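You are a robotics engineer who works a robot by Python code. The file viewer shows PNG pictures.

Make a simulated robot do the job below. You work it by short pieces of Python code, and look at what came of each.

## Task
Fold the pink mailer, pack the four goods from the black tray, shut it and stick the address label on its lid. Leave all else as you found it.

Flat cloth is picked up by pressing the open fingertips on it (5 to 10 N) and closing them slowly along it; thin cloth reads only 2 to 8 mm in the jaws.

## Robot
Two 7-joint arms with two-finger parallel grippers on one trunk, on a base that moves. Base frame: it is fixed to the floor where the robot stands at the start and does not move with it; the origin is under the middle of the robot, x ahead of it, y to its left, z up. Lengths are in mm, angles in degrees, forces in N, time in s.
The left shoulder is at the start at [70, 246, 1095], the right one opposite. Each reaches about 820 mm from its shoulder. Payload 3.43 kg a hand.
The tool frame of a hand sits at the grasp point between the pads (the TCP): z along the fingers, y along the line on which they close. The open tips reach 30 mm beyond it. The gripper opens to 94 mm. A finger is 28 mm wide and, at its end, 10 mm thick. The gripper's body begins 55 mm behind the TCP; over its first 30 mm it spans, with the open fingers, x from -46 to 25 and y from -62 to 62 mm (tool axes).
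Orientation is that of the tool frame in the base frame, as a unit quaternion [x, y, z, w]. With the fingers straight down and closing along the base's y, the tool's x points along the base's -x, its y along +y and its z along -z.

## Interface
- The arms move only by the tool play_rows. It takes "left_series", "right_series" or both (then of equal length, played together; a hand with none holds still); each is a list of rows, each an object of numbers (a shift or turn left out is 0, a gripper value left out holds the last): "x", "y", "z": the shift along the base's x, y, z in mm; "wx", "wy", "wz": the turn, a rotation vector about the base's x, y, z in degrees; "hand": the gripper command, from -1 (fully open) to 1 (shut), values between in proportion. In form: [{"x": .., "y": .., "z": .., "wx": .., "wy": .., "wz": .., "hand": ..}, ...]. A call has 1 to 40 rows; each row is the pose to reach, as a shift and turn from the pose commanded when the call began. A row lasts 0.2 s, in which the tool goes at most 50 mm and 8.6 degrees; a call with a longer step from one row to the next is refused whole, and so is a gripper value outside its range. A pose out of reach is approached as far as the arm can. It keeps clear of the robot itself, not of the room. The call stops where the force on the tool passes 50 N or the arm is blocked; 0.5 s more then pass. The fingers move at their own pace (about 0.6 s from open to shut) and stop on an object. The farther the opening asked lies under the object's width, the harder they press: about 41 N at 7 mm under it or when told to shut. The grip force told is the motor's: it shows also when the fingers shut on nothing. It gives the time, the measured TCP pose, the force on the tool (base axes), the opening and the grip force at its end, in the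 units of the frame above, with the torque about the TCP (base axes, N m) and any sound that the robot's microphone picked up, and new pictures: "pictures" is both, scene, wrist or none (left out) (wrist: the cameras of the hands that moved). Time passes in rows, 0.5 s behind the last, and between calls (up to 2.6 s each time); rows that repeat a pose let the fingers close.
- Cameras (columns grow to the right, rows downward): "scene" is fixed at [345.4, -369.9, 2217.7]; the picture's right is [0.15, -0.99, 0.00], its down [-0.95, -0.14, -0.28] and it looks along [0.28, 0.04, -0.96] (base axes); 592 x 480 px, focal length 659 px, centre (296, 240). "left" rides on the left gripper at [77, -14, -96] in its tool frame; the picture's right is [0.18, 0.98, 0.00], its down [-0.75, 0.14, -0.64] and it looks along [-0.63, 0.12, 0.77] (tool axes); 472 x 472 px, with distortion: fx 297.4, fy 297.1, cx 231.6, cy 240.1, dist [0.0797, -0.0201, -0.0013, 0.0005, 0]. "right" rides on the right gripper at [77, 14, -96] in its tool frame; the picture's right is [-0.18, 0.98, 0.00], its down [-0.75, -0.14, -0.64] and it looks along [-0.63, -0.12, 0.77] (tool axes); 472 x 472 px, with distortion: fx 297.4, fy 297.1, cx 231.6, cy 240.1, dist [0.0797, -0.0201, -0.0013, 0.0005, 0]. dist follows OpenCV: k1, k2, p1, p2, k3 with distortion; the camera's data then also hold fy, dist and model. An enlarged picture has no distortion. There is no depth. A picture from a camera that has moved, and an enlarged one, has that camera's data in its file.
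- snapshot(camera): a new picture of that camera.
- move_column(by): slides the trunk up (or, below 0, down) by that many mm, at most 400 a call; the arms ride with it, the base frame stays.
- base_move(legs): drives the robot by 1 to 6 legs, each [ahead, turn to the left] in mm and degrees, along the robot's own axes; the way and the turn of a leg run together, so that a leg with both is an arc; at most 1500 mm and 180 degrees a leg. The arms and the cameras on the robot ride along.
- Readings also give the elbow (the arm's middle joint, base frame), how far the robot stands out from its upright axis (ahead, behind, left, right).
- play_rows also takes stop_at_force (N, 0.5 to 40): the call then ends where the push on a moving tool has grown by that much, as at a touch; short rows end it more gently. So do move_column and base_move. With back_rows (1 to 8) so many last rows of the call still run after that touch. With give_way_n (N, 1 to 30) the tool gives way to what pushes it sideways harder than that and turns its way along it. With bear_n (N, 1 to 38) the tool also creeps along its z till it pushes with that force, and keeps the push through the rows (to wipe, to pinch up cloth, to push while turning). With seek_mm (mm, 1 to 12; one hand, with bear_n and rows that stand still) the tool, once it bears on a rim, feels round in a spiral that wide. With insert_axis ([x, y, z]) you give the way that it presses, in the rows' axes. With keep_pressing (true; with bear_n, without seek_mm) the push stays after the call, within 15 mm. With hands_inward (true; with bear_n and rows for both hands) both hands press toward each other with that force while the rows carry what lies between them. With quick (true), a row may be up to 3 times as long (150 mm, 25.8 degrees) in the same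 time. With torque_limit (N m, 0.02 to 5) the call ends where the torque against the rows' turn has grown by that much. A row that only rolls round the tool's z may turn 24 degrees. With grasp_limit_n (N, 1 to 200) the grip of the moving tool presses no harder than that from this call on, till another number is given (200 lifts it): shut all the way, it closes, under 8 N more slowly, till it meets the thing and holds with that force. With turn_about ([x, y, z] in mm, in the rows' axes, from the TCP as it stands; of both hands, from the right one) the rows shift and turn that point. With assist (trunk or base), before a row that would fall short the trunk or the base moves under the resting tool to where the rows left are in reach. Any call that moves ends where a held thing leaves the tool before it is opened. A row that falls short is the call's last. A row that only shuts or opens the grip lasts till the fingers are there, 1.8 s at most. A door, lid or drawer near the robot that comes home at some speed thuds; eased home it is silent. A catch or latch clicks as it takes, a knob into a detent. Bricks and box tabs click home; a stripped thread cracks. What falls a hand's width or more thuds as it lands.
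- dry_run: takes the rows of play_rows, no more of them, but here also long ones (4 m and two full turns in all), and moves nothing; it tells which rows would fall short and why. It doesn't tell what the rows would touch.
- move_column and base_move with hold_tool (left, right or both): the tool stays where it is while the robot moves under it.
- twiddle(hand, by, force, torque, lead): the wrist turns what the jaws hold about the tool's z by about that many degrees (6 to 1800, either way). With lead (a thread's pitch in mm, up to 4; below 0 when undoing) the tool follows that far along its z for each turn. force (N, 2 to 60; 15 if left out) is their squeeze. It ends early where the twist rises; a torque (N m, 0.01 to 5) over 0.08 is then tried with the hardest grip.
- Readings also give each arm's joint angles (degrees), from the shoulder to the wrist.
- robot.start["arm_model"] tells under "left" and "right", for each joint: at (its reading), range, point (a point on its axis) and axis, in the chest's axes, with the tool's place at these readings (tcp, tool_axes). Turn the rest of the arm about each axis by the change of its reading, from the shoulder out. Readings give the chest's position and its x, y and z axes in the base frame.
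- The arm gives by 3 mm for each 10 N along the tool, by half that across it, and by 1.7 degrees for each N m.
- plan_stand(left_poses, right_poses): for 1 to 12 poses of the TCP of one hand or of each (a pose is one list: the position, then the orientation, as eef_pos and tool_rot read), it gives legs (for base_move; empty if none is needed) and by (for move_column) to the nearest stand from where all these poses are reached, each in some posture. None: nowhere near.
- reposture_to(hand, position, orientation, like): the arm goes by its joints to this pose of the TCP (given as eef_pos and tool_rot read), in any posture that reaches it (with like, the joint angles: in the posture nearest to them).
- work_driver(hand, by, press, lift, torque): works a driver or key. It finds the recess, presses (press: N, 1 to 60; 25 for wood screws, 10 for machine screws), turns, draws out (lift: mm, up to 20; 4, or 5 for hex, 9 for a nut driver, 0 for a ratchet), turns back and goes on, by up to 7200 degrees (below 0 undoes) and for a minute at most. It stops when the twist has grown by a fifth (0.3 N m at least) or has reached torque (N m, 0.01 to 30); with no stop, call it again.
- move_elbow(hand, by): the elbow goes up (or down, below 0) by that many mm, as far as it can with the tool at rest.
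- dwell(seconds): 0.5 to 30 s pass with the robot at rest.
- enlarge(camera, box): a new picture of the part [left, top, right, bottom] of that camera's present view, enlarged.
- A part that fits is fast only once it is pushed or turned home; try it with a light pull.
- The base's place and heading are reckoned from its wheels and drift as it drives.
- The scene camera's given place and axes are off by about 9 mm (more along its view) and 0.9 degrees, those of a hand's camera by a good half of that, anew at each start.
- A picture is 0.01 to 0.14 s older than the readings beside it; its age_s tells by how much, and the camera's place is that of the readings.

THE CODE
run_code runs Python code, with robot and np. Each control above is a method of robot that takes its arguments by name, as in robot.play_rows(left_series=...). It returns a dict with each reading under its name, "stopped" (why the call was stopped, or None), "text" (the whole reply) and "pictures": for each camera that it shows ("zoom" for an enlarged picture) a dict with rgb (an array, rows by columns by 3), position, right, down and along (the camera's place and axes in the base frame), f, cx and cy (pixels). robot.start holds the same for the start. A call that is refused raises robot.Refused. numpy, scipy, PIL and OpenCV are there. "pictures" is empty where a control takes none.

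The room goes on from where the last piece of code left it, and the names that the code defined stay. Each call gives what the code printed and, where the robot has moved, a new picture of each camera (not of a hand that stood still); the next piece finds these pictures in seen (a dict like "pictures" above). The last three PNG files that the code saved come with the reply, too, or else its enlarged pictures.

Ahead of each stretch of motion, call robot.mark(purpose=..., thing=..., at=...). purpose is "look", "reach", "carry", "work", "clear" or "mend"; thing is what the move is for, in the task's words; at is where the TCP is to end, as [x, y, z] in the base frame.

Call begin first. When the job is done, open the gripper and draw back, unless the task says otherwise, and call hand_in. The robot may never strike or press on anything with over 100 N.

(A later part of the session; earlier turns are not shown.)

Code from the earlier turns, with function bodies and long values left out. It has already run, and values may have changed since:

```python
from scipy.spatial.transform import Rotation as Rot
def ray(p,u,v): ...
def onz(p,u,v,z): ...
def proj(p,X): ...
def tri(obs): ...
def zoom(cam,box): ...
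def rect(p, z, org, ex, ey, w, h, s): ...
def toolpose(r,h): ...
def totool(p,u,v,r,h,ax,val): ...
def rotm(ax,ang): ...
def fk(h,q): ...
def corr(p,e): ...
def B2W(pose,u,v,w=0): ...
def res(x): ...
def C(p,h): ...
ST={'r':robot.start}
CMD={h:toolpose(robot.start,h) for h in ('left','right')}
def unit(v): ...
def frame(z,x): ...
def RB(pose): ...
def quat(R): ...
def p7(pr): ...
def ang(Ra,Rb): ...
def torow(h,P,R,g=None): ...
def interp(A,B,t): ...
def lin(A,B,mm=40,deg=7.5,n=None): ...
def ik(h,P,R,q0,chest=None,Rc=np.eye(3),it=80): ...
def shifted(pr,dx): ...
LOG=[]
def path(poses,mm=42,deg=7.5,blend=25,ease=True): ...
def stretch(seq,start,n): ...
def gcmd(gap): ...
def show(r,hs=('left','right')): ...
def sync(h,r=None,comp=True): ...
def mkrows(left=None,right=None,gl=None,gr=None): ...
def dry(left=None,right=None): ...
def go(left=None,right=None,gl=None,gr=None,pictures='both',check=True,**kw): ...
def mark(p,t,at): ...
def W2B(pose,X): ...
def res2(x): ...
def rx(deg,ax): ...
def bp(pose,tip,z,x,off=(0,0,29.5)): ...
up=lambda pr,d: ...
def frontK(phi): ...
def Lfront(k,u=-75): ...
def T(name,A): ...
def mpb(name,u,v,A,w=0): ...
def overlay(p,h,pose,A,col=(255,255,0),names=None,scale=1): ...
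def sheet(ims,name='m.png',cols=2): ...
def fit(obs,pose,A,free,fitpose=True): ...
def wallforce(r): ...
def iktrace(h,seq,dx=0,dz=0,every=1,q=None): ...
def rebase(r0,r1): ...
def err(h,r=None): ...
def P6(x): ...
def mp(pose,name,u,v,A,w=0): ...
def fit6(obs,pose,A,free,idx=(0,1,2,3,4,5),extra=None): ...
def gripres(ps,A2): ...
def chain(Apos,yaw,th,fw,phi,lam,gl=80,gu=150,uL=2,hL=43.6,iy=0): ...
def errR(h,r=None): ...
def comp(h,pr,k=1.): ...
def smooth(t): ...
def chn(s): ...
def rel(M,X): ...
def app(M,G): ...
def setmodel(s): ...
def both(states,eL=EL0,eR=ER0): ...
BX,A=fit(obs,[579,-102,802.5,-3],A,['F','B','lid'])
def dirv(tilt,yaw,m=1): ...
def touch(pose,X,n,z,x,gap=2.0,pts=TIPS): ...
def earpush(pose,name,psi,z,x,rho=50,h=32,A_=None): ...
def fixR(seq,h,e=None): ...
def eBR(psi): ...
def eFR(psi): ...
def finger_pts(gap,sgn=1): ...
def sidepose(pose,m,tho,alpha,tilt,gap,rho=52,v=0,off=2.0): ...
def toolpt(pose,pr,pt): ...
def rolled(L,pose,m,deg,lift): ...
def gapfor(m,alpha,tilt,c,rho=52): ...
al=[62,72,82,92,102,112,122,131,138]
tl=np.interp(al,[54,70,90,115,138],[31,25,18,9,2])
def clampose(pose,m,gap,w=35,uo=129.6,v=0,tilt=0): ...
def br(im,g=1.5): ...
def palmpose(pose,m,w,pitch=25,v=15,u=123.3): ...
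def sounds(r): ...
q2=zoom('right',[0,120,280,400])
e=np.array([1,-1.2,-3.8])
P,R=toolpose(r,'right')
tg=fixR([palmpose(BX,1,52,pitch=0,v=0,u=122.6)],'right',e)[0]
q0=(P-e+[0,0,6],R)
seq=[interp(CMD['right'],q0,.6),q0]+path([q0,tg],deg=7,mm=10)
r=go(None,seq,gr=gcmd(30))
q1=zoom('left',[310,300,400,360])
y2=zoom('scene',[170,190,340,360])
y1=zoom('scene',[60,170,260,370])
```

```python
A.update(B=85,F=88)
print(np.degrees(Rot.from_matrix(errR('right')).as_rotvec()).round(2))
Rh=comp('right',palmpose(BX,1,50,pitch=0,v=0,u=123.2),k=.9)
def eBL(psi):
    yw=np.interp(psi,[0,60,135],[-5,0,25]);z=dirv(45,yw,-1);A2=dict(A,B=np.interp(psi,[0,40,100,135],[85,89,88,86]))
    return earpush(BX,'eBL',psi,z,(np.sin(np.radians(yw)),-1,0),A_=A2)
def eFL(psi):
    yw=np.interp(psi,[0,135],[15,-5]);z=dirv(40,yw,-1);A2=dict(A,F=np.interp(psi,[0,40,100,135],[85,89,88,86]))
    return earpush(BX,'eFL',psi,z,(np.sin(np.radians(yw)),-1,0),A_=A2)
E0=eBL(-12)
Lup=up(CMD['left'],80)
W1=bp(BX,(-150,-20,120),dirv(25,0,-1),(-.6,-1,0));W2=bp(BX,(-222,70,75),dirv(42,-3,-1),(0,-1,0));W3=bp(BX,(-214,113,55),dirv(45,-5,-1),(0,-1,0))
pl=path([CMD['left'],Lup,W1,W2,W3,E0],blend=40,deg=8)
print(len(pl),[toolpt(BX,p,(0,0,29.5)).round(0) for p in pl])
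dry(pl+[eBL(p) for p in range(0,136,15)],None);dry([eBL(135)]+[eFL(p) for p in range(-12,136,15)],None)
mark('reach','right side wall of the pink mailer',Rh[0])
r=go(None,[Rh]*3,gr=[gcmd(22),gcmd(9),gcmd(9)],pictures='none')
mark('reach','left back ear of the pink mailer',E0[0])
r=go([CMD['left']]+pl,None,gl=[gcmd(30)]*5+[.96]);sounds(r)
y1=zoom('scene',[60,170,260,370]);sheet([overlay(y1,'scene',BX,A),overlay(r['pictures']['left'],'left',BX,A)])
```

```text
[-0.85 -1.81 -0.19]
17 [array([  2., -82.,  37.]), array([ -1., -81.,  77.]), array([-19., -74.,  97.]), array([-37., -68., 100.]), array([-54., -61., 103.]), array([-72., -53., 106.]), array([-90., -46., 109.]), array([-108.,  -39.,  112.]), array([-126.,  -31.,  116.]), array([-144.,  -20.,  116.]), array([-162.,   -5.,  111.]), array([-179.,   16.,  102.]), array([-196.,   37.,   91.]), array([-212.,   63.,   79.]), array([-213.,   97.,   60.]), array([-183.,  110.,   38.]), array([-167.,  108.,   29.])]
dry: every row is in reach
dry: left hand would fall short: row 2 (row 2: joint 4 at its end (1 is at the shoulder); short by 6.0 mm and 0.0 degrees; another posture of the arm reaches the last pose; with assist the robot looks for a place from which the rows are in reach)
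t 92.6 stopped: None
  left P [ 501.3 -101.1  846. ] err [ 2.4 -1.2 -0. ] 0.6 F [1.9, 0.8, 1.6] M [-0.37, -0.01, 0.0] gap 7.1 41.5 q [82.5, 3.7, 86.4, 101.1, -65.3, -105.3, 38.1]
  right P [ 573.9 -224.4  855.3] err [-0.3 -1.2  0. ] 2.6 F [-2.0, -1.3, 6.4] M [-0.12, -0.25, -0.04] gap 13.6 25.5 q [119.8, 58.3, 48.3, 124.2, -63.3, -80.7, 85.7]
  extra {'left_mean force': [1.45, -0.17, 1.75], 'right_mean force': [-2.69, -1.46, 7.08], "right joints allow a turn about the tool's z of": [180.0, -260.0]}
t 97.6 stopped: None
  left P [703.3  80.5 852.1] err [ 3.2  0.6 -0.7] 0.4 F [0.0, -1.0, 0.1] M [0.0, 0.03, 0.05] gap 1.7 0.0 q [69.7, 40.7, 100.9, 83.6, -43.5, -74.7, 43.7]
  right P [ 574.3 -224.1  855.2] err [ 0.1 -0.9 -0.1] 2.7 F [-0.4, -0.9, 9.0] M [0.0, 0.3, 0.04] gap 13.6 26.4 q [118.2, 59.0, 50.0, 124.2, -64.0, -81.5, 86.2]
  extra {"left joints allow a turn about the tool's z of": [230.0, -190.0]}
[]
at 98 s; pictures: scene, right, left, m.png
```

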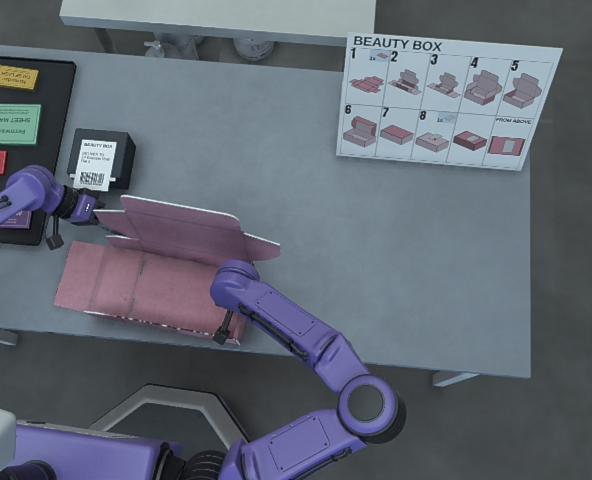

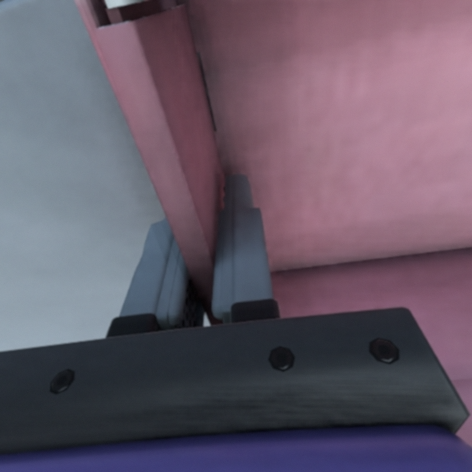

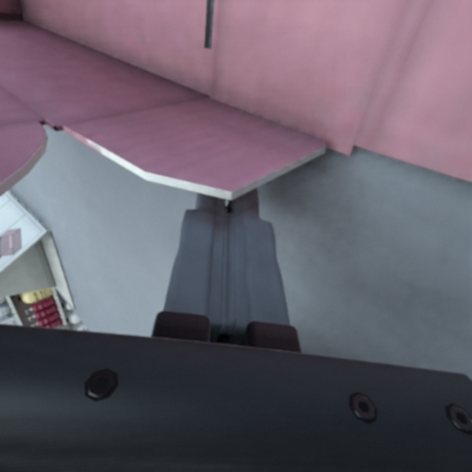

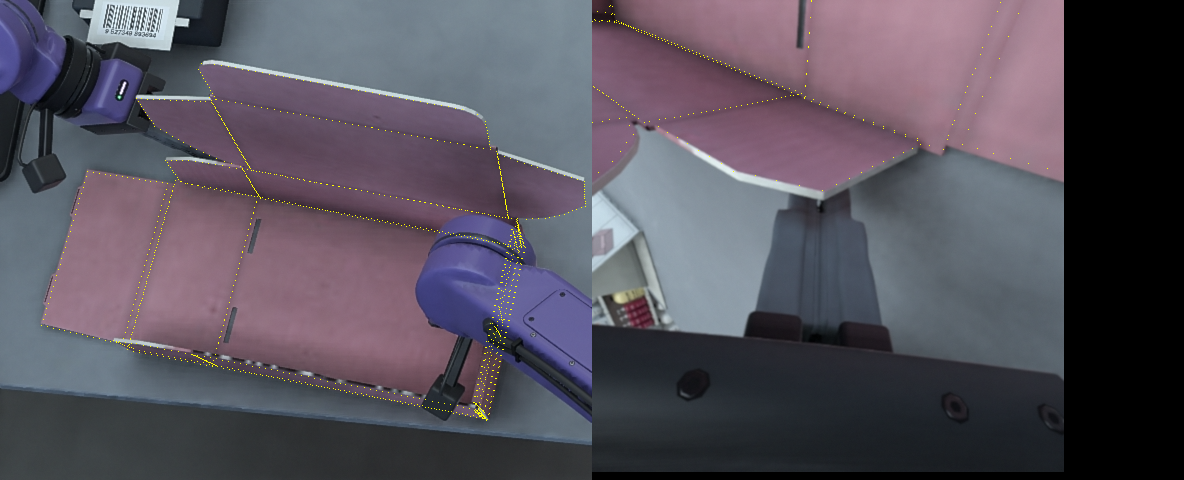

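```python
sync('left',comp=False);A['F']=89
def eFL(psi):
    yw=np.interp(psi,[0,135],[-5,-8]);z=dirv(np.interp(psi,[0,135],[32,40]),yw,-1);A2=dict(A,F=89.5)
    return earpush(BX,'eFL',psi,z,(np.sin(np.radians(yw)),-1,0),A_=A2)
seq=[eBL(p) for p in (-2,12,28,45,62,78,94,108,119,128,132.5,132.5,132.5)]
F0=eFL(-13);zz=dirv(34,-3,-1);xx=(0,-1,0)
W1=bp(BX,(-150,20,36),dirv(42,16,-1),(.26,-1,0));W2=bp(BX,(-224,-55,48),zz,xx);W3=bp(BX,(-220,-113,42),zz,xx)
pl=path([seq[-1],W1,W2,W3,F0],blend=30,mm=32)
print([toolpt(BX,p,(0,0,29.5)).round(0) for p in pl])
dry(seq+pl+[eFL(p) for p in range(0,136,15)],None)
mark('work','left back ear of the pink mailer',seq[-1][0])
r=go(seq,None,pictures='none')
mark('reach','left front ear of the pink mailer',F0[0])
r=go(pl,None);sounds(r)
A['eBL']=90
y1=zoom('scene',[60,170,260,370]);sheet([overlay(y1,'scene',BX,A),overlay(r['pictures']['left'],'left',BX,A)])
```

```text
[array([-106.,   27.,   29.]), array([-134.,   21.,   33.]), array([-160.,    8.,   38.]), array([-182.,  -13.,   41.]), array([-203.,  -35.,   45.]), array([-219.,  -60.,   46.]), array([-221.,  -89.,   44.]), array([-204., -110.,   40.]), array([-176., -109.,   35.]), array([-163., -108.,   34.])]
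dry: every row is in reach
t 100.3 stopped: None
  left P [607.2   3.8 850.7] err [ 0.6 -1.6  1.2] 0.3 F [-0.8, 1.0, -0.2] M [0.03, 0.03, 0.02] gap 1.5 0.0 q [69.6, 47.3, 91.9, 119.6, -100.2, -47.3, 106.8]
  right P [ 574.4 -224.   855.1] err [ 0.2 -0.8 -0.2] 2.4 F [0.2, -1.9, 10.1] M [-0.07, 0.43, 0.0] gap 13.6 25.9 q [118.3, 59.0, 50.0, 124.1, -63.5, -81.7, 86.1]
  extra {'left_mean force': [0.17, 1.39, -0.46], 'right_mean force': [-0.28, -1.38, 7.0], "left joints allow a turn about the tool's z of": [350.0, -60.0]}
t 102.8 stopped: None
  left P [483.2  78.7 862.8] err [-0.5 -2.7  1.8] 0.2 F [0.2, 0.3, 0.6] M [0.0, 0.0, 0.01] gap 1.8 0.1 q [73.0, 63.1, 91.3, 136.7, -72.0, -67.4, 79.6]
  right P [ 574.9 -225.7  855. ] err [ 0.7 -2.5 -0.3] 2.4 F [0.4, -1.6, 7.3] M [-0.08, -0.06, 0.01] gap 13.6 25.4 q [117.8, 58.8, 49.9, 124.0, -64.1, -81.3, 86.1]
  extra {"left joints allow a turn about the tool's z of": [250.0, -90.0]}
[]
at 103 s; pictures: scene, left, m.png
```

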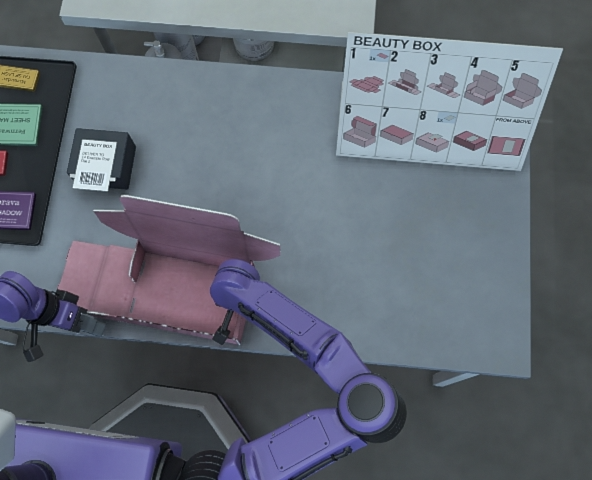

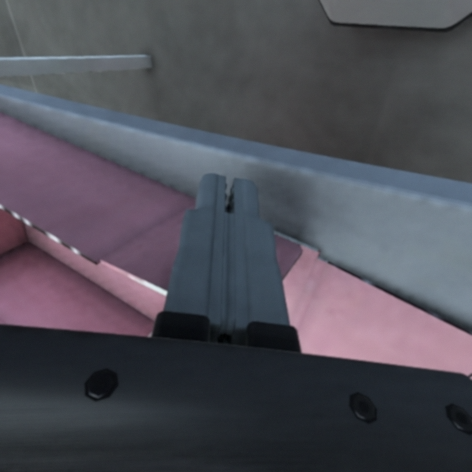

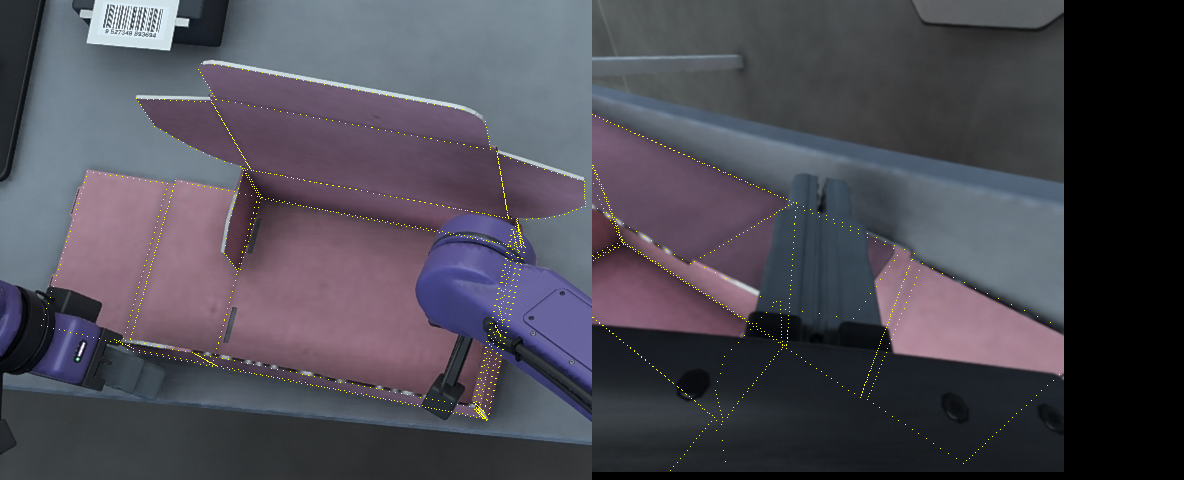

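```python
e=np.array([0,-2,1.3])
seq=fixR([eFL(p) for p in (-2,12,28,45,62,78,94,108,119,128,133,133,133,124,108,92,80)]+[bp(BX,(-175,-22,52),dirv(42,-3,-1),(0,-1,0))],'left',e)
mark('work','left front ear of the pink mailer',seq[11][0])
r=go(seq,None);sounds(r)
A.update(eFL=90,eBL=89)
y1=zoom('scene',[60,210,220,370]);sheet([overlay(y1,'scene',BX,A),overlay(r['pictures']['left'],'left',BX,A)])
```

```text
t 107.0 stopped: None
  left P [569.5  92.6 876.2] err [-0.2 -2.5  1.1] 0.1 F [-0.1, 1.3, 0.2] M [0.01, -0.02, 0.0] gap 1.8 0.0 q [72.2, 62.0, 95.7, 120.5, -54.8, -63.3, 60.8]
  right P [ 575.2 -225.8  855. ] err [ 1.  -2.6 -0.3] 2.5 F [-1.0, 0.7, 6.5] M [0.03, -0.52, 0.0] gap 13.6 26.2 q [118.3, 58.7, 50.0, 124.0, -63.5, -81.7, 86.3]
  extra {"left joints allow a turn about the tool's z of": [250.0, -210.0]}
[]
at 107 s; pictures: scene, left, m.png
```

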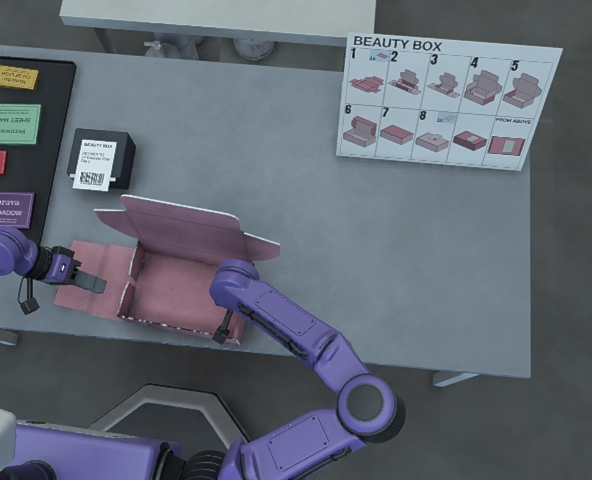

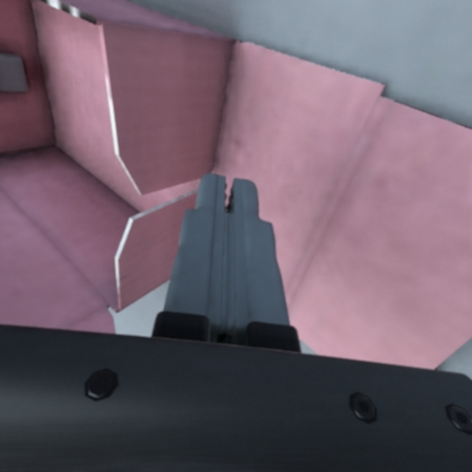

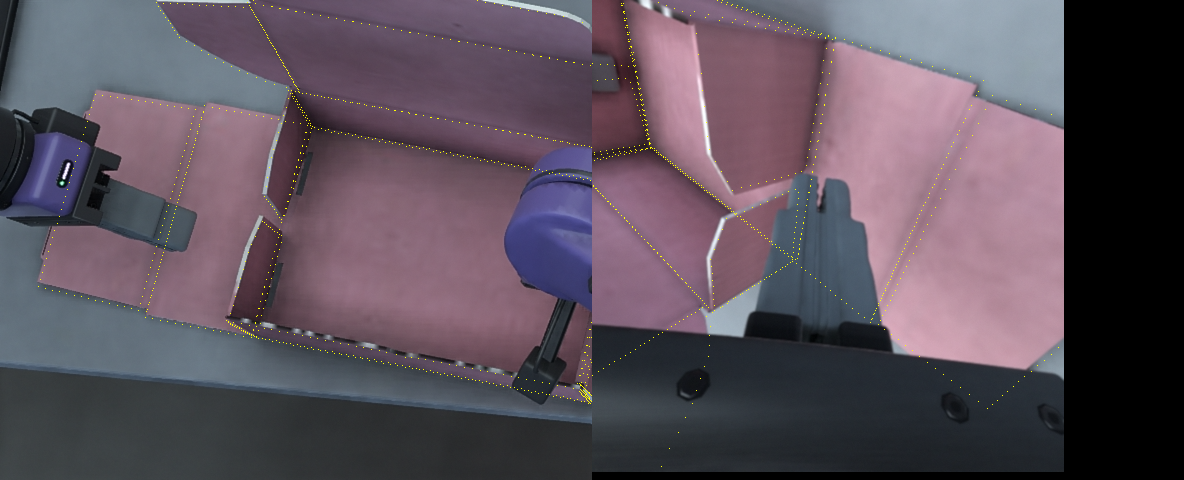

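```python
obs=[('scene',y1,(38,284),'iL',(-290,-74.3)),('scene',y1,(96,90),'iL',(-290,74.3)),('scene',y1,(147,315),'oL',(-207,-81)),('scene',y1,(207,102),'oL',(-207,81)),('scene',y1,(157,3),'wL',(-186,284.5)),('scene',y1,(226,320),'F',(-124.5,-159))]
P,R=toolpose(r,'right')
PS,A=fit6(obs,BX,A,['B','F'],idx=(0,1,3),extra=lambda ps,A2:(W2B(ps[:4],P)-[122.7,-0.5,0])[:2]*2);BX=PS[:4]
Rflat=CMD['right'];piv=B2W(BX,126.6,0,-2)
def rollabout(L,piv,Q): return piv+Q@(L[0]-piv),Q@L[1]
Q=rx(8.2,RB(BX)[:,1]);print(Q@RB(BX)[:,0])
Rroll=up(rollabout(Rflat,piv,Q),1.5)
xx=(0,-1,0)
W=[bp(BX,(-255,-12,88),dirv(47,0,-1),xx),bp(BX,(-325,0,72),dirv(53,0,-1),xx),bp(BX,(-318,0,30),dirv(55,0,-1),xx),bp(BX,(-268,0,17),dirv(55,0,-1),xx)]
sync('left',comp=False)
pl=path([CMD['left']]+W,blend=30,mm=30)
n=len(pl);pr=[interp(Rflat,Rroll,smooth(np.clip((i-1)/(n-5),0,1))) for i in range(1,n+1)]
plan=[(18,17,55,2),(30,28,52,2),(43,41,48,2),(58,41,43,20),(74,41,38,42),(90,43,34,60),(90,70,25,70),(90,90,18,72),(90,115,10,62),(90,135,4,49)]
sp=[sidepose(BX,-1,*p) for p in plan]+[palmpose(BX,-1,47),palmpose(BX,-1,25)]
dry(pl+sp,pr+[Rflat]*len(sp))
mark('reach','left side wall of the pink mailer',W[-1][0])
r=go(pl,pr);sounds(r)
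y1=zoom('scene',[20,190,260,370]);sheet([y1['rgb'],r['pictures']['left']['rgb']])
```

```text
pose [ 582.3 -103.2  802.5   -3.1    0.     0. ] {'B': 85.6, 'F': 87.7} 
res mm [ 0.8 -0.5  0.9  0.8 -0.6 -0.7 -0.5  0.7 -0.2 -0.1  0.3  0.1  0.2 -0. ]
[-0.05272722 -0.98837079 -0.14262893]
dry: every row is in reach
t 109.4 stopped: None
  left P [598.  190.  836.1] err [ 0.2  1.4 -0.3] 0.2 F [-0.4, -0.2, -1.1] M [-0.01, -0.01, 0.01] gap 1.8 0.0 q [62.6, 72.3, 96.9, 107.8, -29.6, -62.7, 23.4]
  right P [ 574.2 -233.9  853.6] err [ 0.5 -2.9 -3.5] 2.5 F [-0.3, -0.2, 3.6] M [-0.12, -0.23, 0.03] gap 13.6 25.6 q [117.8, 66.8, 50.7, 124.6, -62.5, -77.6, 77.0]
  extra {"left joints allow a turn about the tool's z of": [210.0, -160.0], "right joints allow a turn about the tool's z of": [200.0, -250.0]}
[]
at 109 s; pictures: scene, right, left, m.png
```

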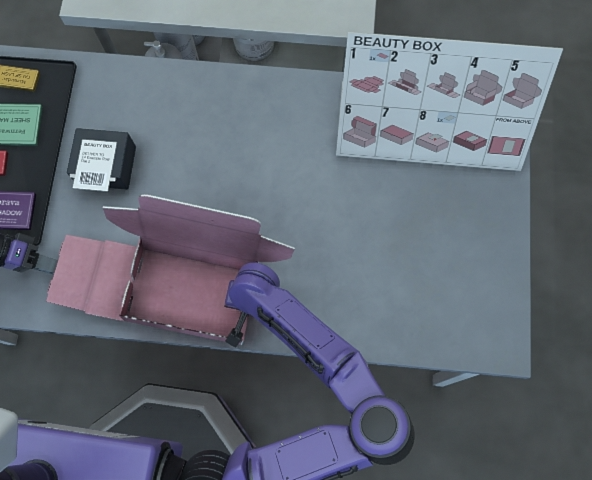

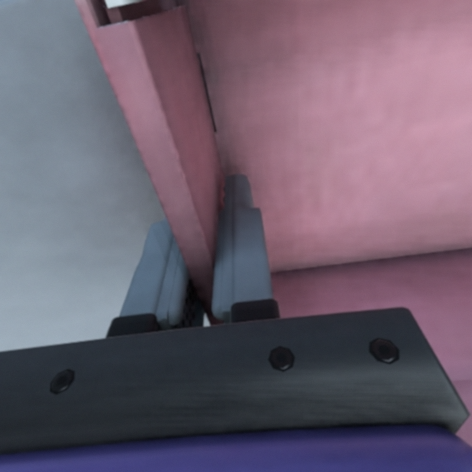

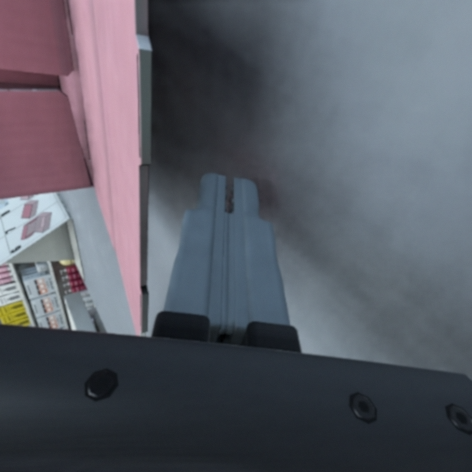

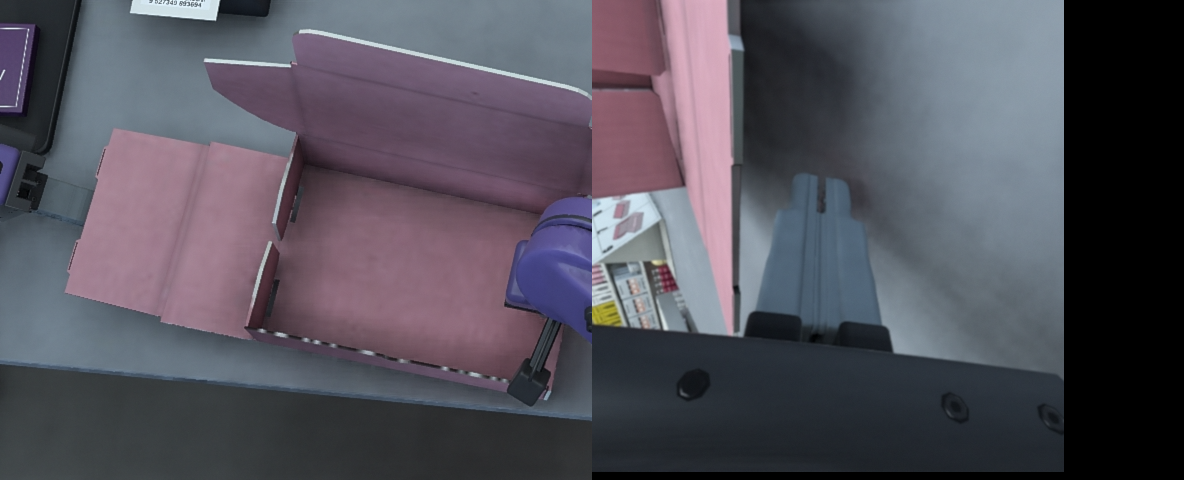

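```python
e=np.array([0,0,0.3])
plan=[(12,11,55,2),(18,17,55,2),(24,23,54,2),(30,28,52,2),(36,34,50,2),(43,40,48,2),(50,41,46,2),(58,41,43,14),(66,41,41,28),(74,41,38,42),(82,42,36,54),(88,44,34,64),(90,52,31,70)]
plan+=[(90,a_,t_,g_) for a_,t_,g_ in zip(al,tl,[70,70,70,70,66,62,57,52,48])]+[(90,138,2,48)]
sp=fixR([sidepose(BX,-1,*p) for p in plan],'left',e)
sp[0]=interp(CMD['left'],sp[1],.45)
pr=[interp(Rroll,Rflat,smooth(min(1,(i+1)/5))) for i in range(len(sp))]
gs=[gcmd(p[3]) for p in plan];gs=[gs[0]]+gs[:-1]
mark('work','left side wall of the pink mailer',sp[-1][0])
r=go(sp,pr,gl=gs);sounds(r)
A.update(oL=90,rL=55,iL=83)
y1=zoom('scene',[80,200,280,360]);sheet([overlay(y1,'scene',BX,A),overlay(r['pictures']['left'],'left',BX,A)])
print(toolpt(BX,toolpose(r,'left'),(0,24,29.5)),toolpt(BX,toolpose(r,'left'),(0,-24,29.5)))
```

```text
t 114.7 stopped: None
  left P [587.8   7.2 872.3] err [-0.3  1.3 -0.8] 0.2 F [-1.4, -1.8, 1.0] M [-0.11, 0.04, -0.05] gap 48.6 1.3 q [97.9, 22.7, 76.9, 104.5, -57.6, -91.5, 104.5]
  right P [ 573.  -226.4  854.8] err [-1.2 -3.2 -0.5] 2.4 F [0.9, 0.3, 8.7] M [0.02, -0.08, 0.04] gap 13.6 25.2 q [119.3, 58.6, 49.1, 124.1, -63.1, -81.5, 85.8]
  extra {"left joints allow a turn about the tool's z of": [310.0, -120.0], "right joints allow a turn about the tool's z of": [180.0, -260.0]}
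[]
[-133.50960523   -0.45313929   39.50064141] [-85.53765359  -0.29353289  41.1335473 ]
at 115 s; pictures: scene, right, left, m.png
```

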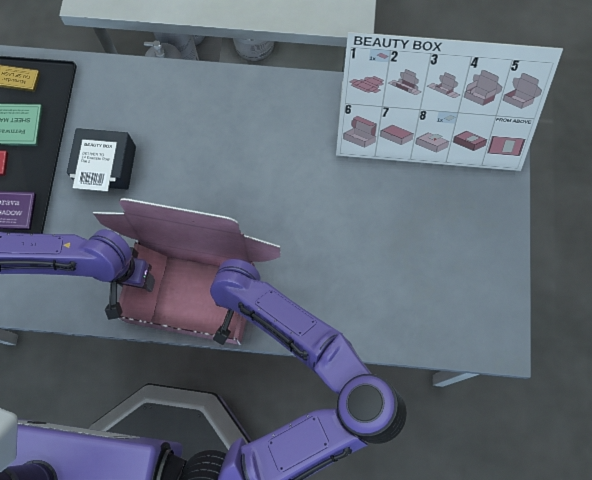

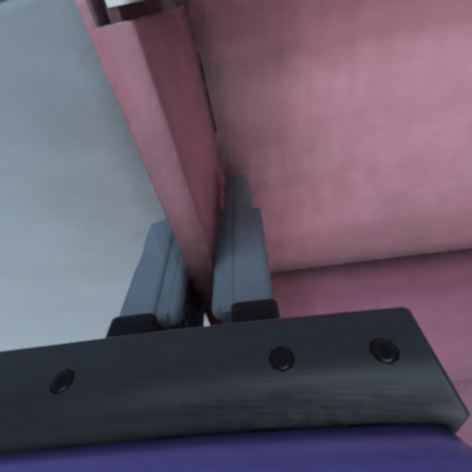

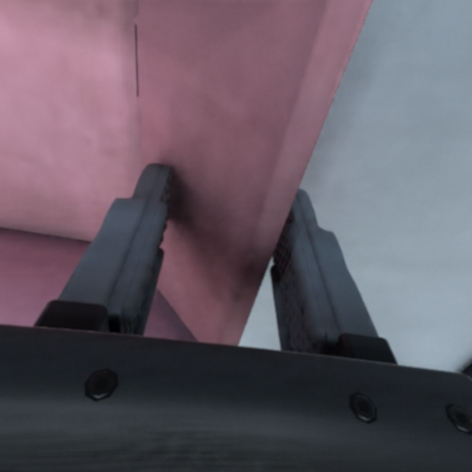

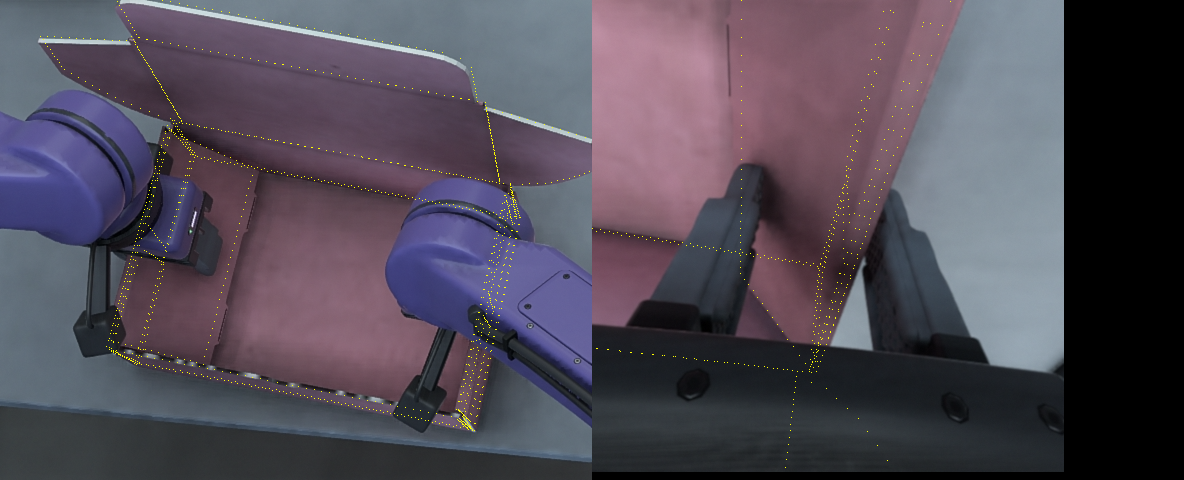

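```python
e=np.array([-0.3,0.8,-0.6])
gp=[42,36,30,24,19,15,12.5,12.5,12.5];ts=[.1,.25,.42,.6,.78,.92,1,1,1]
sp=[]
for g,t in zip(gp,ts):
    sp.append(palmpose(BX,-1,69+(45.5-69)*t,pitch=25*t,v=11*t,u=129.7-max(g,13.5)/2))
sp=fixR(sp,'left',e)
gs=[gcmd(48)]+[gcmd(g) for g in gp[:-1]]
mark('work','left side wall of the pink mailer',sp[-1][0])
r=go(sp,None,gl=gs);sounds(r);print(toolpt(BX,toolpose(r,'left'),(0,0,0)))
y1=zoom('scene',[90,220,230,360]);sheet([y1['rgb'],br(zoom('left',[150,60,472,380])['rgb'])])
```

```text
t 117.0 stopped: None
  left P [594.   15.2 860.7] err [-6.1 -3.  12.1] 1.8 F [-10.6, -1.7, 30.9] M [-0.64, 0.59, -0.29] gap 16.7 21.6 q [100.0, 25.7, 71.0, 119.2, -89.7, -85.9, 121.3]
  right P [ 572.7 -226.7  854.4] err [-1.5 -3.5 -0.9] 2.3 F [5.9, 1.1, 5.0] M [-0.06, 0.15, -0.3] gap 13.6 26.0 q [119.4, 58.3, 49.1, 123.6, -62.1, -81.7, 86.2]
  extra {'left_mean force': [-10.72, -1.83, 30.48], 'right_mean force': [5.4, 0.94, 5.12], "left joints allow a turn about the tool's z of": [290.0, -50.0]}
[]
[-118.84621869    5.42225983   58.2       ]
at 117 s; pictures: scene, left, m.png
```

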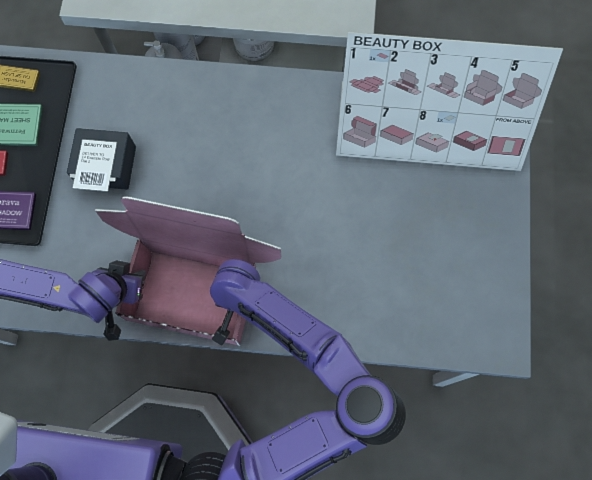

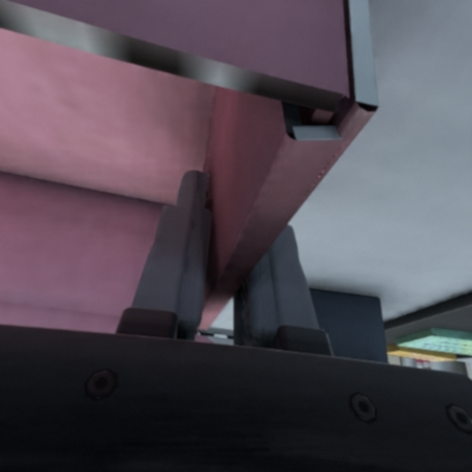

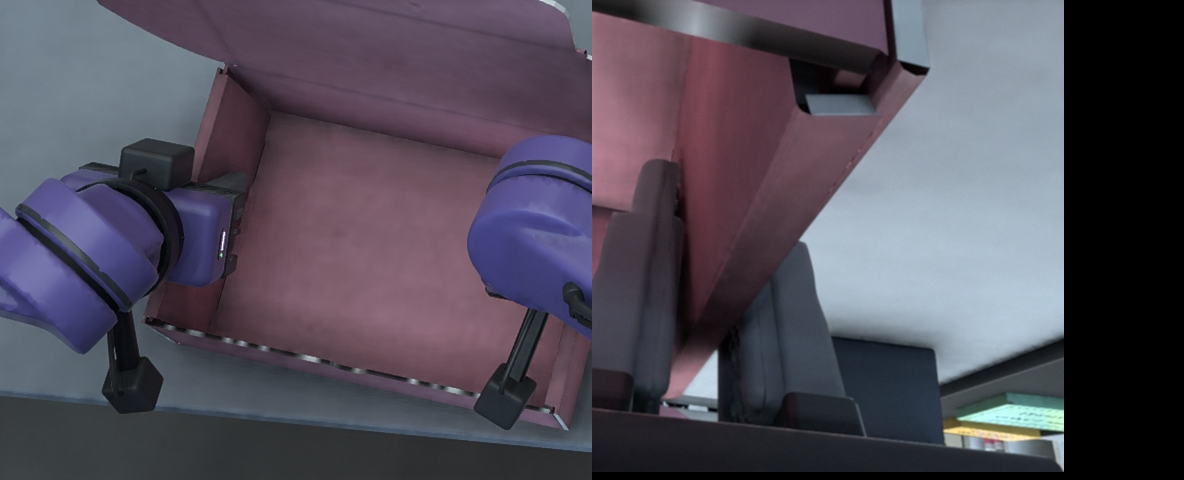

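```python
P,R=toolpose(r,'left')
tg=(CMD['left'][0]+np.array([-5.5,-0.5,11.5]),CMD['left'][1])
mark('mend','left side wall of the pink mailer',tg[0])
r=go(lin(CMD['left'],tg,n=2)+[tg]*2,None,gl=gcmd(10.5));sounds(r);print(toolpt(BX,toolpose(r,'left'),(0,0,0)))
y1=zoom('scene',[100,235,190,330]);sheet([br(y1['rgb'],1.3),br(zoom('left',[150,60,400,310])['rgb'])])
```

```text
t 118.2 stopped: None
  left P [593.3  17.1 861.5] err [-1.3 -0.6  1.4] 1.4 F [-0.7, -2.4, 3.7] M [-0.63, 0.19, -0.14] gap 15.8 25.7 q [99.0, 25.9, 71.7, 119.9, -90.2, -87.6, 122.7]
  right P [ 573.8 -224.3  854.2] err [-0.4 -1.1 -1.1] 2.1 F [-0.5, 1.2, 6.0] M [-0.07, -0.07, -0.26] gap 13.6 26.5 q [119.3, 58.4, 49.1, 124.0, -62.5, -81.6, 86.3]
  extra {'left_mean force': [-0.84, -2.52, 3.55], 'right_mean force': [-0.45, 1.82, 6.88], "left joints allow a turn about the tool's z of": [290.0, -40.0]}
[]
[-120.70623047    4.62203725   59.        ]
at 118 s; pictures: scene, m.png
```

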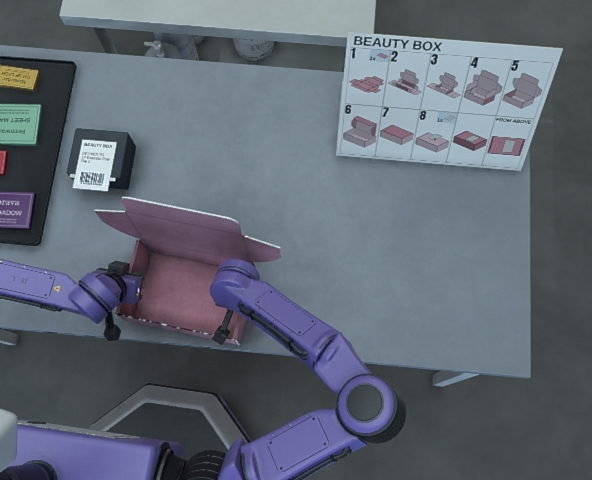

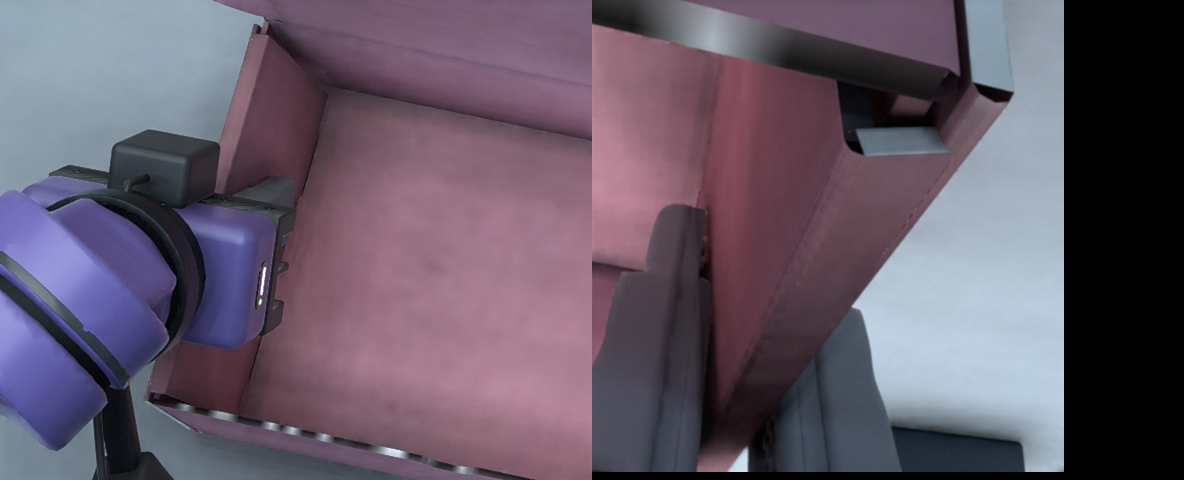

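```python
tg=(CMD['left'][0]+np.array([0,0.5,2.]),CMD['left'][1])
mark('work','left side wall of the pink mailer',tg[0])
r=go([tg]*4,None,gl=1);sounds(r);print(toolpt(BX,toolpose(r,'left'),(0,0,0)))
y1=zoom('scene',[100,235,190,330]);sheet([br(y1['rgb'],1.3),br(zoom('left',[150,60,400,310])['rgb'])])
```

```text
t 119.1 stopped: None
  left P [594.1  16.4 862.4] err [-0.5 -1.8  0.3] 1.2 F [-2.2, -3.8, 1.6] M [-0.55, 0.14, -0.17] gap 15.3 24.4 q [99.3, 25.9, 71.7, 119.9, -89.9, -87.8, 122.7]
  right P [ 573.8 -224.5  854.1] err [-0.4 -1.3 -1.2] 2.1 F [-0.2, 2.5, 6.5] M [0.05, -0.07, -0.26] gap 13.6 26.1 q [119.3, 58.6, 49.2, 124.0, -62.6, -81.5, 86.1]
  extra {'left_mean force': [-2.08, -3.99, 0.6], 'right_mean force': [0.13, 1.96, 7.09], "left joints allow a turn about the tool's z of": [290.0, -50.0]}
[]
[-120.04984193    5.45819159   59.9       ]
at 119 s; pictures: scene, m.png
```

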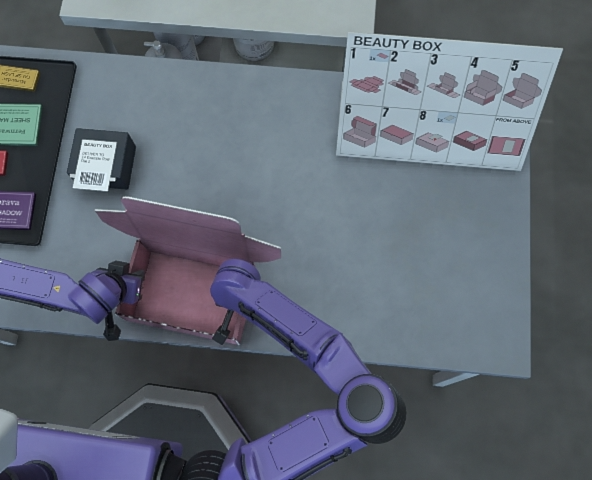

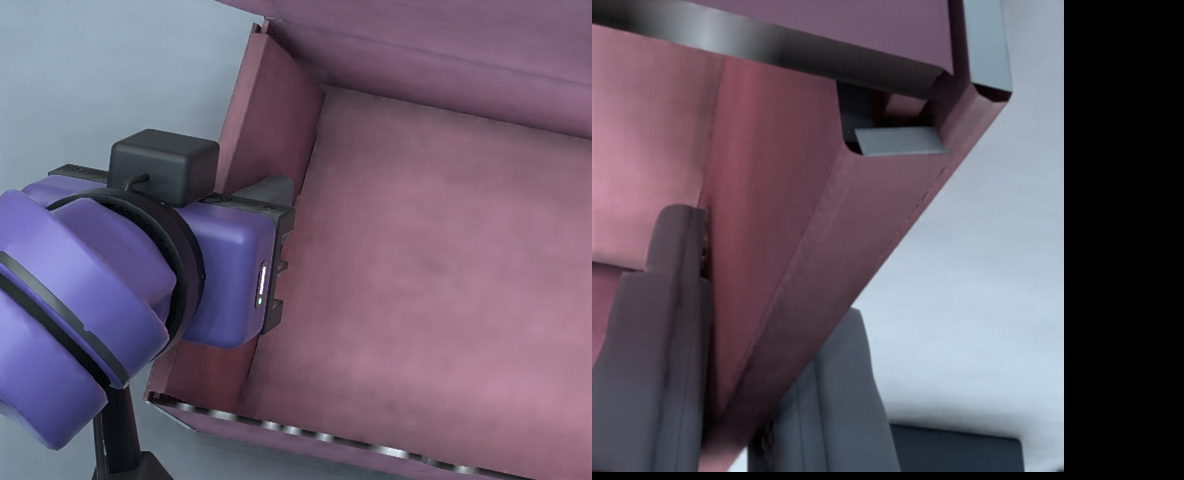

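```python
r=robot.dwell(seconds=0.5);ST['r']=r;LOG.append(r);show(r);sounds(r)
y1=zoom('scene',[100,235,190,330]);sheet([br(y1['rgb'],1.3),br(zoom('left',[150,60,400,310])['rgb'])])
```

```text
t 119.6 stopped: None
  left P [594.1  16.5 862.3] err [-0.5 -1.7  0.2] 1.2 F [-1.4, -4.5, 0.2] M [-0.57, 0.14, -0.11] gap 15.3 24.9 q [99.3, 25.9, 71.7, 119.9, -89.9, -87.8, 122.6]
  right P [ 573.8 -224.5  854.1] err [-0.4 -1.3 -1.2] 2.1 F [0.4, 1.8, 6.5] M [0.04, 0.0, -0.27] gap 13.6 26.0 q [119.3, 58.6, 49.2, 124.0, -62.6, -81.5, 86.1]
  extra {'left_mean force': [-2.3, -4.0, 0.96], 'right_mean force': [0.18, 1.54, 6.99]}
[]
at 120 s; pictures: scene, m.png
```

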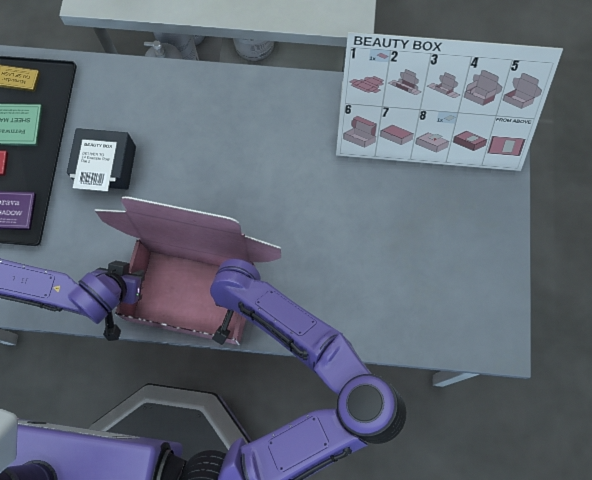

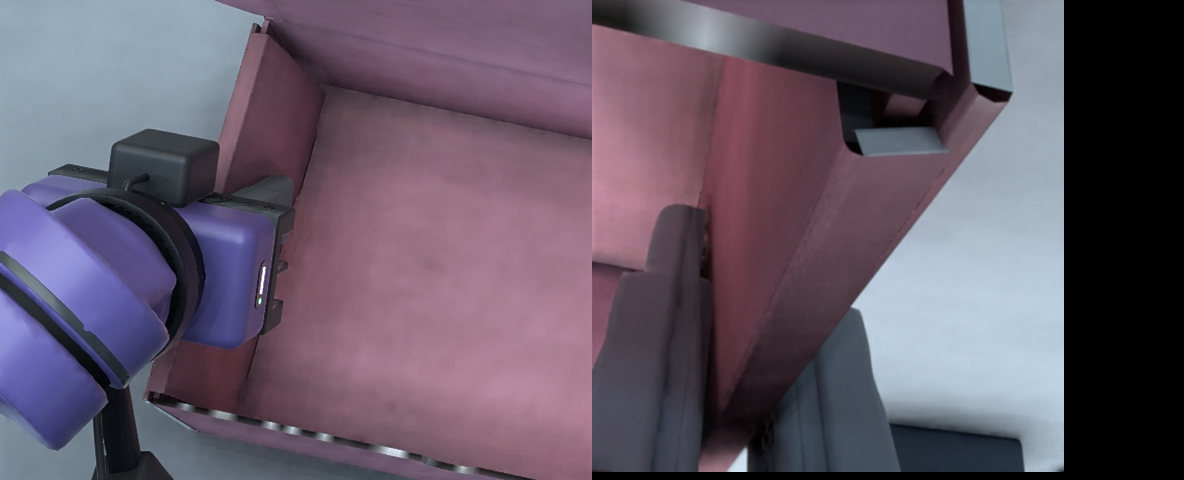

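```python
r=go([CMD['left']]*4,None,gl=gcmd(5));sounds(r);print(toolpt(BX,toolpose(r,'left'),(0,0,0)))
y1=zoom('scene',[100,235,190,330]);sheet([br(y1['rgb'],1.3),br(zoom('left',[150,60,400,310])['rgb'])])
```

```text
t 121.0 stopped: None
  left P [594.   16.8 862.8] err [-0.6 -1.4  0.7] 1.4 F [-0.8, 2.0, 0.0] M [-0.13, 0.09, -0.02] gap 14.0 41.0 q [99.3, 26.0, 71.7, 120.0, -90.1, -87.5, 122.5]
  right P [ 573.9 -224.5  854.1] err [-0.3 -1.3 -1.2] 2.2 F [0.0, 0.0, 6.7] M [0.02, -0.03, -0.23] gap 13.6 26.3 q [119.3, 58.6, 49.1, 124.0, -62.6, -81.6, 86.1]
  extra {'left_mean force': [-1.01, 1.23, 0.29], 'right_mean force': [-0.24, 0.13, 7.47], "left joints allow a turn about the tool's z of": [290.0, -50.0]}
[]
[-120.44394676    5.33702484   60.3       ]
at 121 s; pictures: scene, m.png
```

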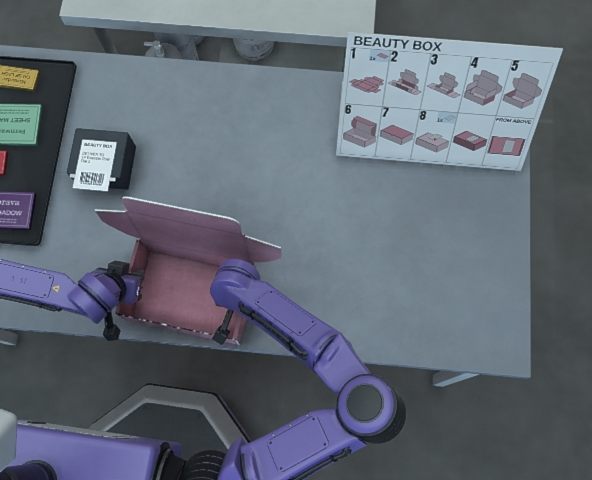

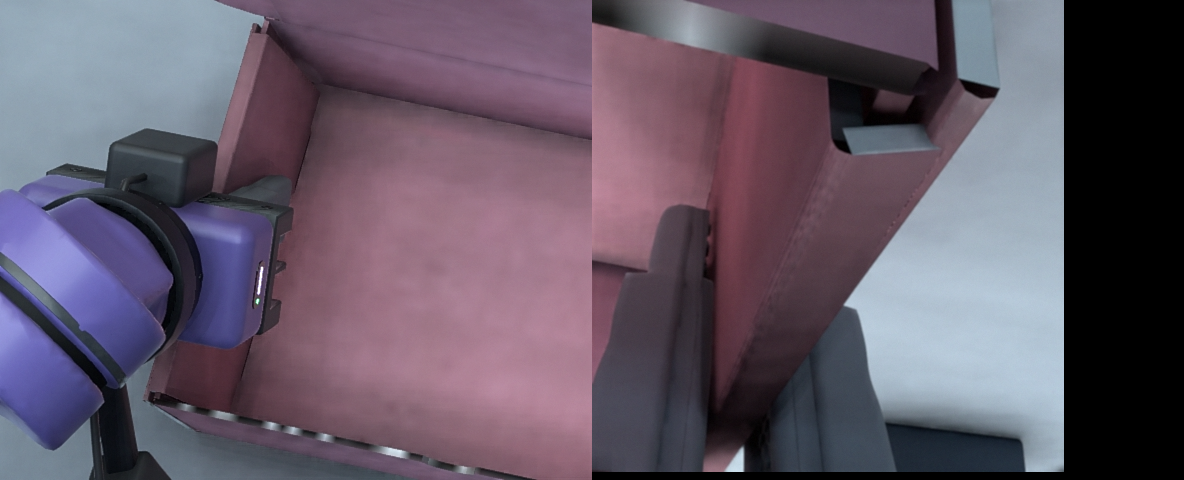

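```python
y1=zoom('scene',[135,250,165,275]);y2=zoom('scene',[125,295,155,320]);q1=zoom('left',[180,80,280,180])
sheet([br(y1['rgb'],1.4),br(y2['rgb'],1.6),br(q1['rgb'],1.4),overlay(y1,'scene',BX,A,names=['base'])])
print([proj(C(y1,'scene'),mp(BX,'base',u,v,A)).round() for u,v in ((-119,26),(-119,59),(-123.5,59))])
```

```text
[array([164., 442.]), array([225., 215.]), array([194., 209.])]
at 121 s; pictures: m.png
```

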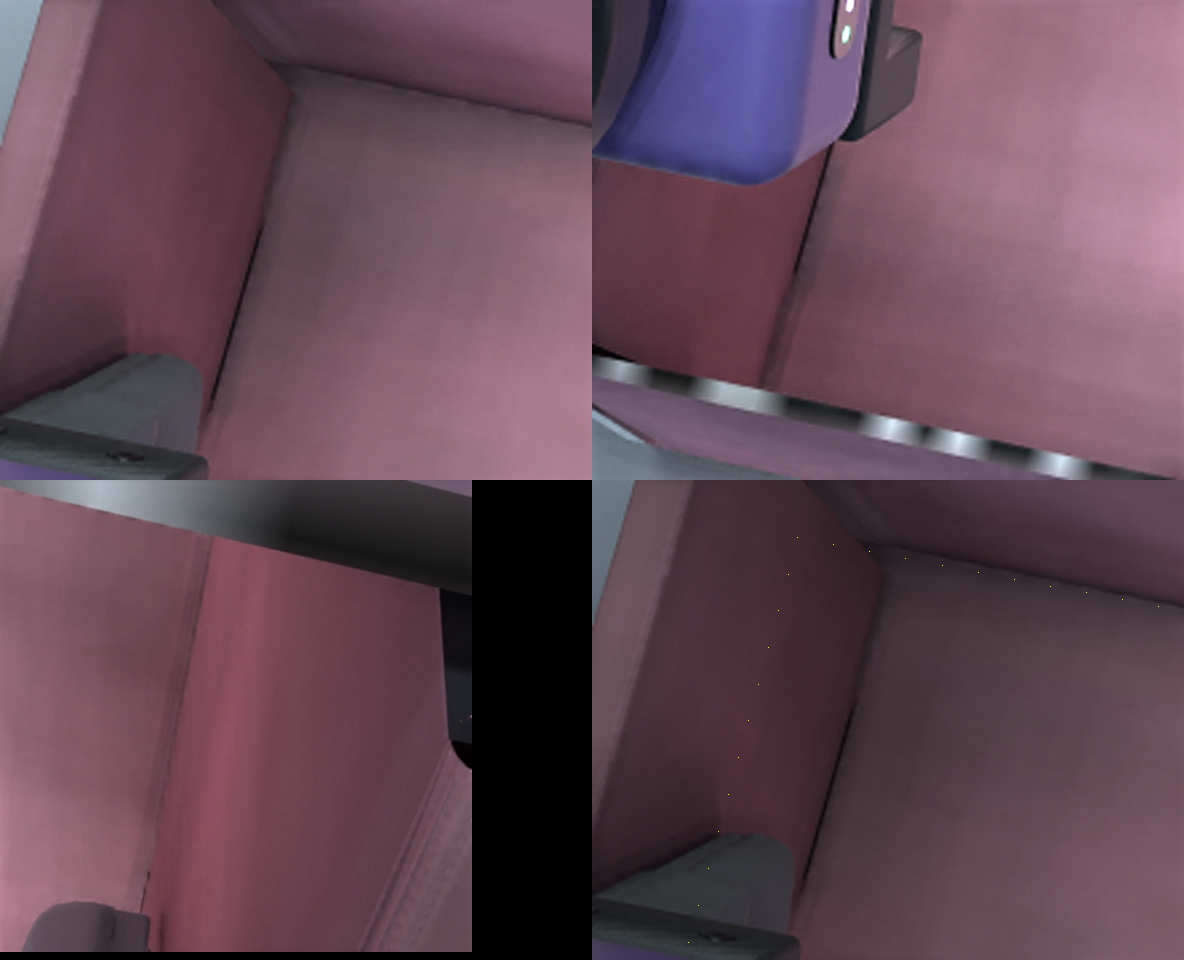

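```python
P,R=toolpose(r,'left')
tg=(CMD['left'][0]+RB(BX)@[0,5,-15],CMD['left'][1])
mark('mend','left side wall of the pink mailer',P+RB(BX)@[0,5,-15])
r=go([CMD['left']]+lin(CMD['left'],tg,n=3)+[tg],None,gl=gcmd(22),pictures='none');print(toolpt(BX,toolpose(r,'left'),(0,0,0)))
r=go([tg]*4,None,gl=gcmd(5));sounds(r);print(toolpt(BX,toolpose(r,'left'),(0,0,0)))
y1=zoom('scene',[135,250,165,275]);sheet([br(y1['rgb'],1.4),br(zoom('left',[150,60,472,380])['rgb'])])
```

```text
t 122.6 stopped: None
  left P [597.6  16.  849.1] err [-2.  -1.9  2. ] 0.7 F [-1.3, -7.0, 6.7] M [-0.26, 0.03, -0.01] gap 22.5 3.3 q [98.3, 24.6, 70.2, 118.3, -92.0, -86.8, 122.8]
  right P [ 574.2 -224.7  854.1] err [ 0.  -1.5 -1.2] 2.1 F [2.2, 2.5, 7.2] M [-0.05, 0.02, -0.17] gap 13.6 25.8 q [119.2, 58.4, 49.2, 123.9, -62.6, -81.6, 86.1]
  extra {"left joints allow a turn about the tool's z of": [290.0, -50.0]}
[-119.83686144    8.9745305    46.6       ]
t 123.8 stopped: None
  left P [597.9  17.4 849.5] err [-1.7 -0.5  2.4] 0.3 F [-2.1, 1.0, 7.1] M [-0.03, -0.12, -0.02] gap 12.9 29.5 q [98.5, 24.6, 70.1, 118.2, -91.8, -87.1, 122.3]
  right P [ 574.  -226.6  853.3] err [-0.2 -3.4 -2. ] 2.1 F [1.8, -0.7, 7.5] M [0.01, 0.13, -0.14] gap 13.6 25.9 q [119.3, 58.5, 49.1, 123.9, -62.6, -81.7, 86.0]
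  extra {'left_mean force': [-1.72, -0.69, 6.6], 'right_mean force': [1.27, -0.52, 7.08], "left joints allow a turn about the tool's z of": [290.0, -50.0]}
[]
[-121.25085506    9.19952391   47.        ]
at 124 s; pictures: scene, left, m.png
```

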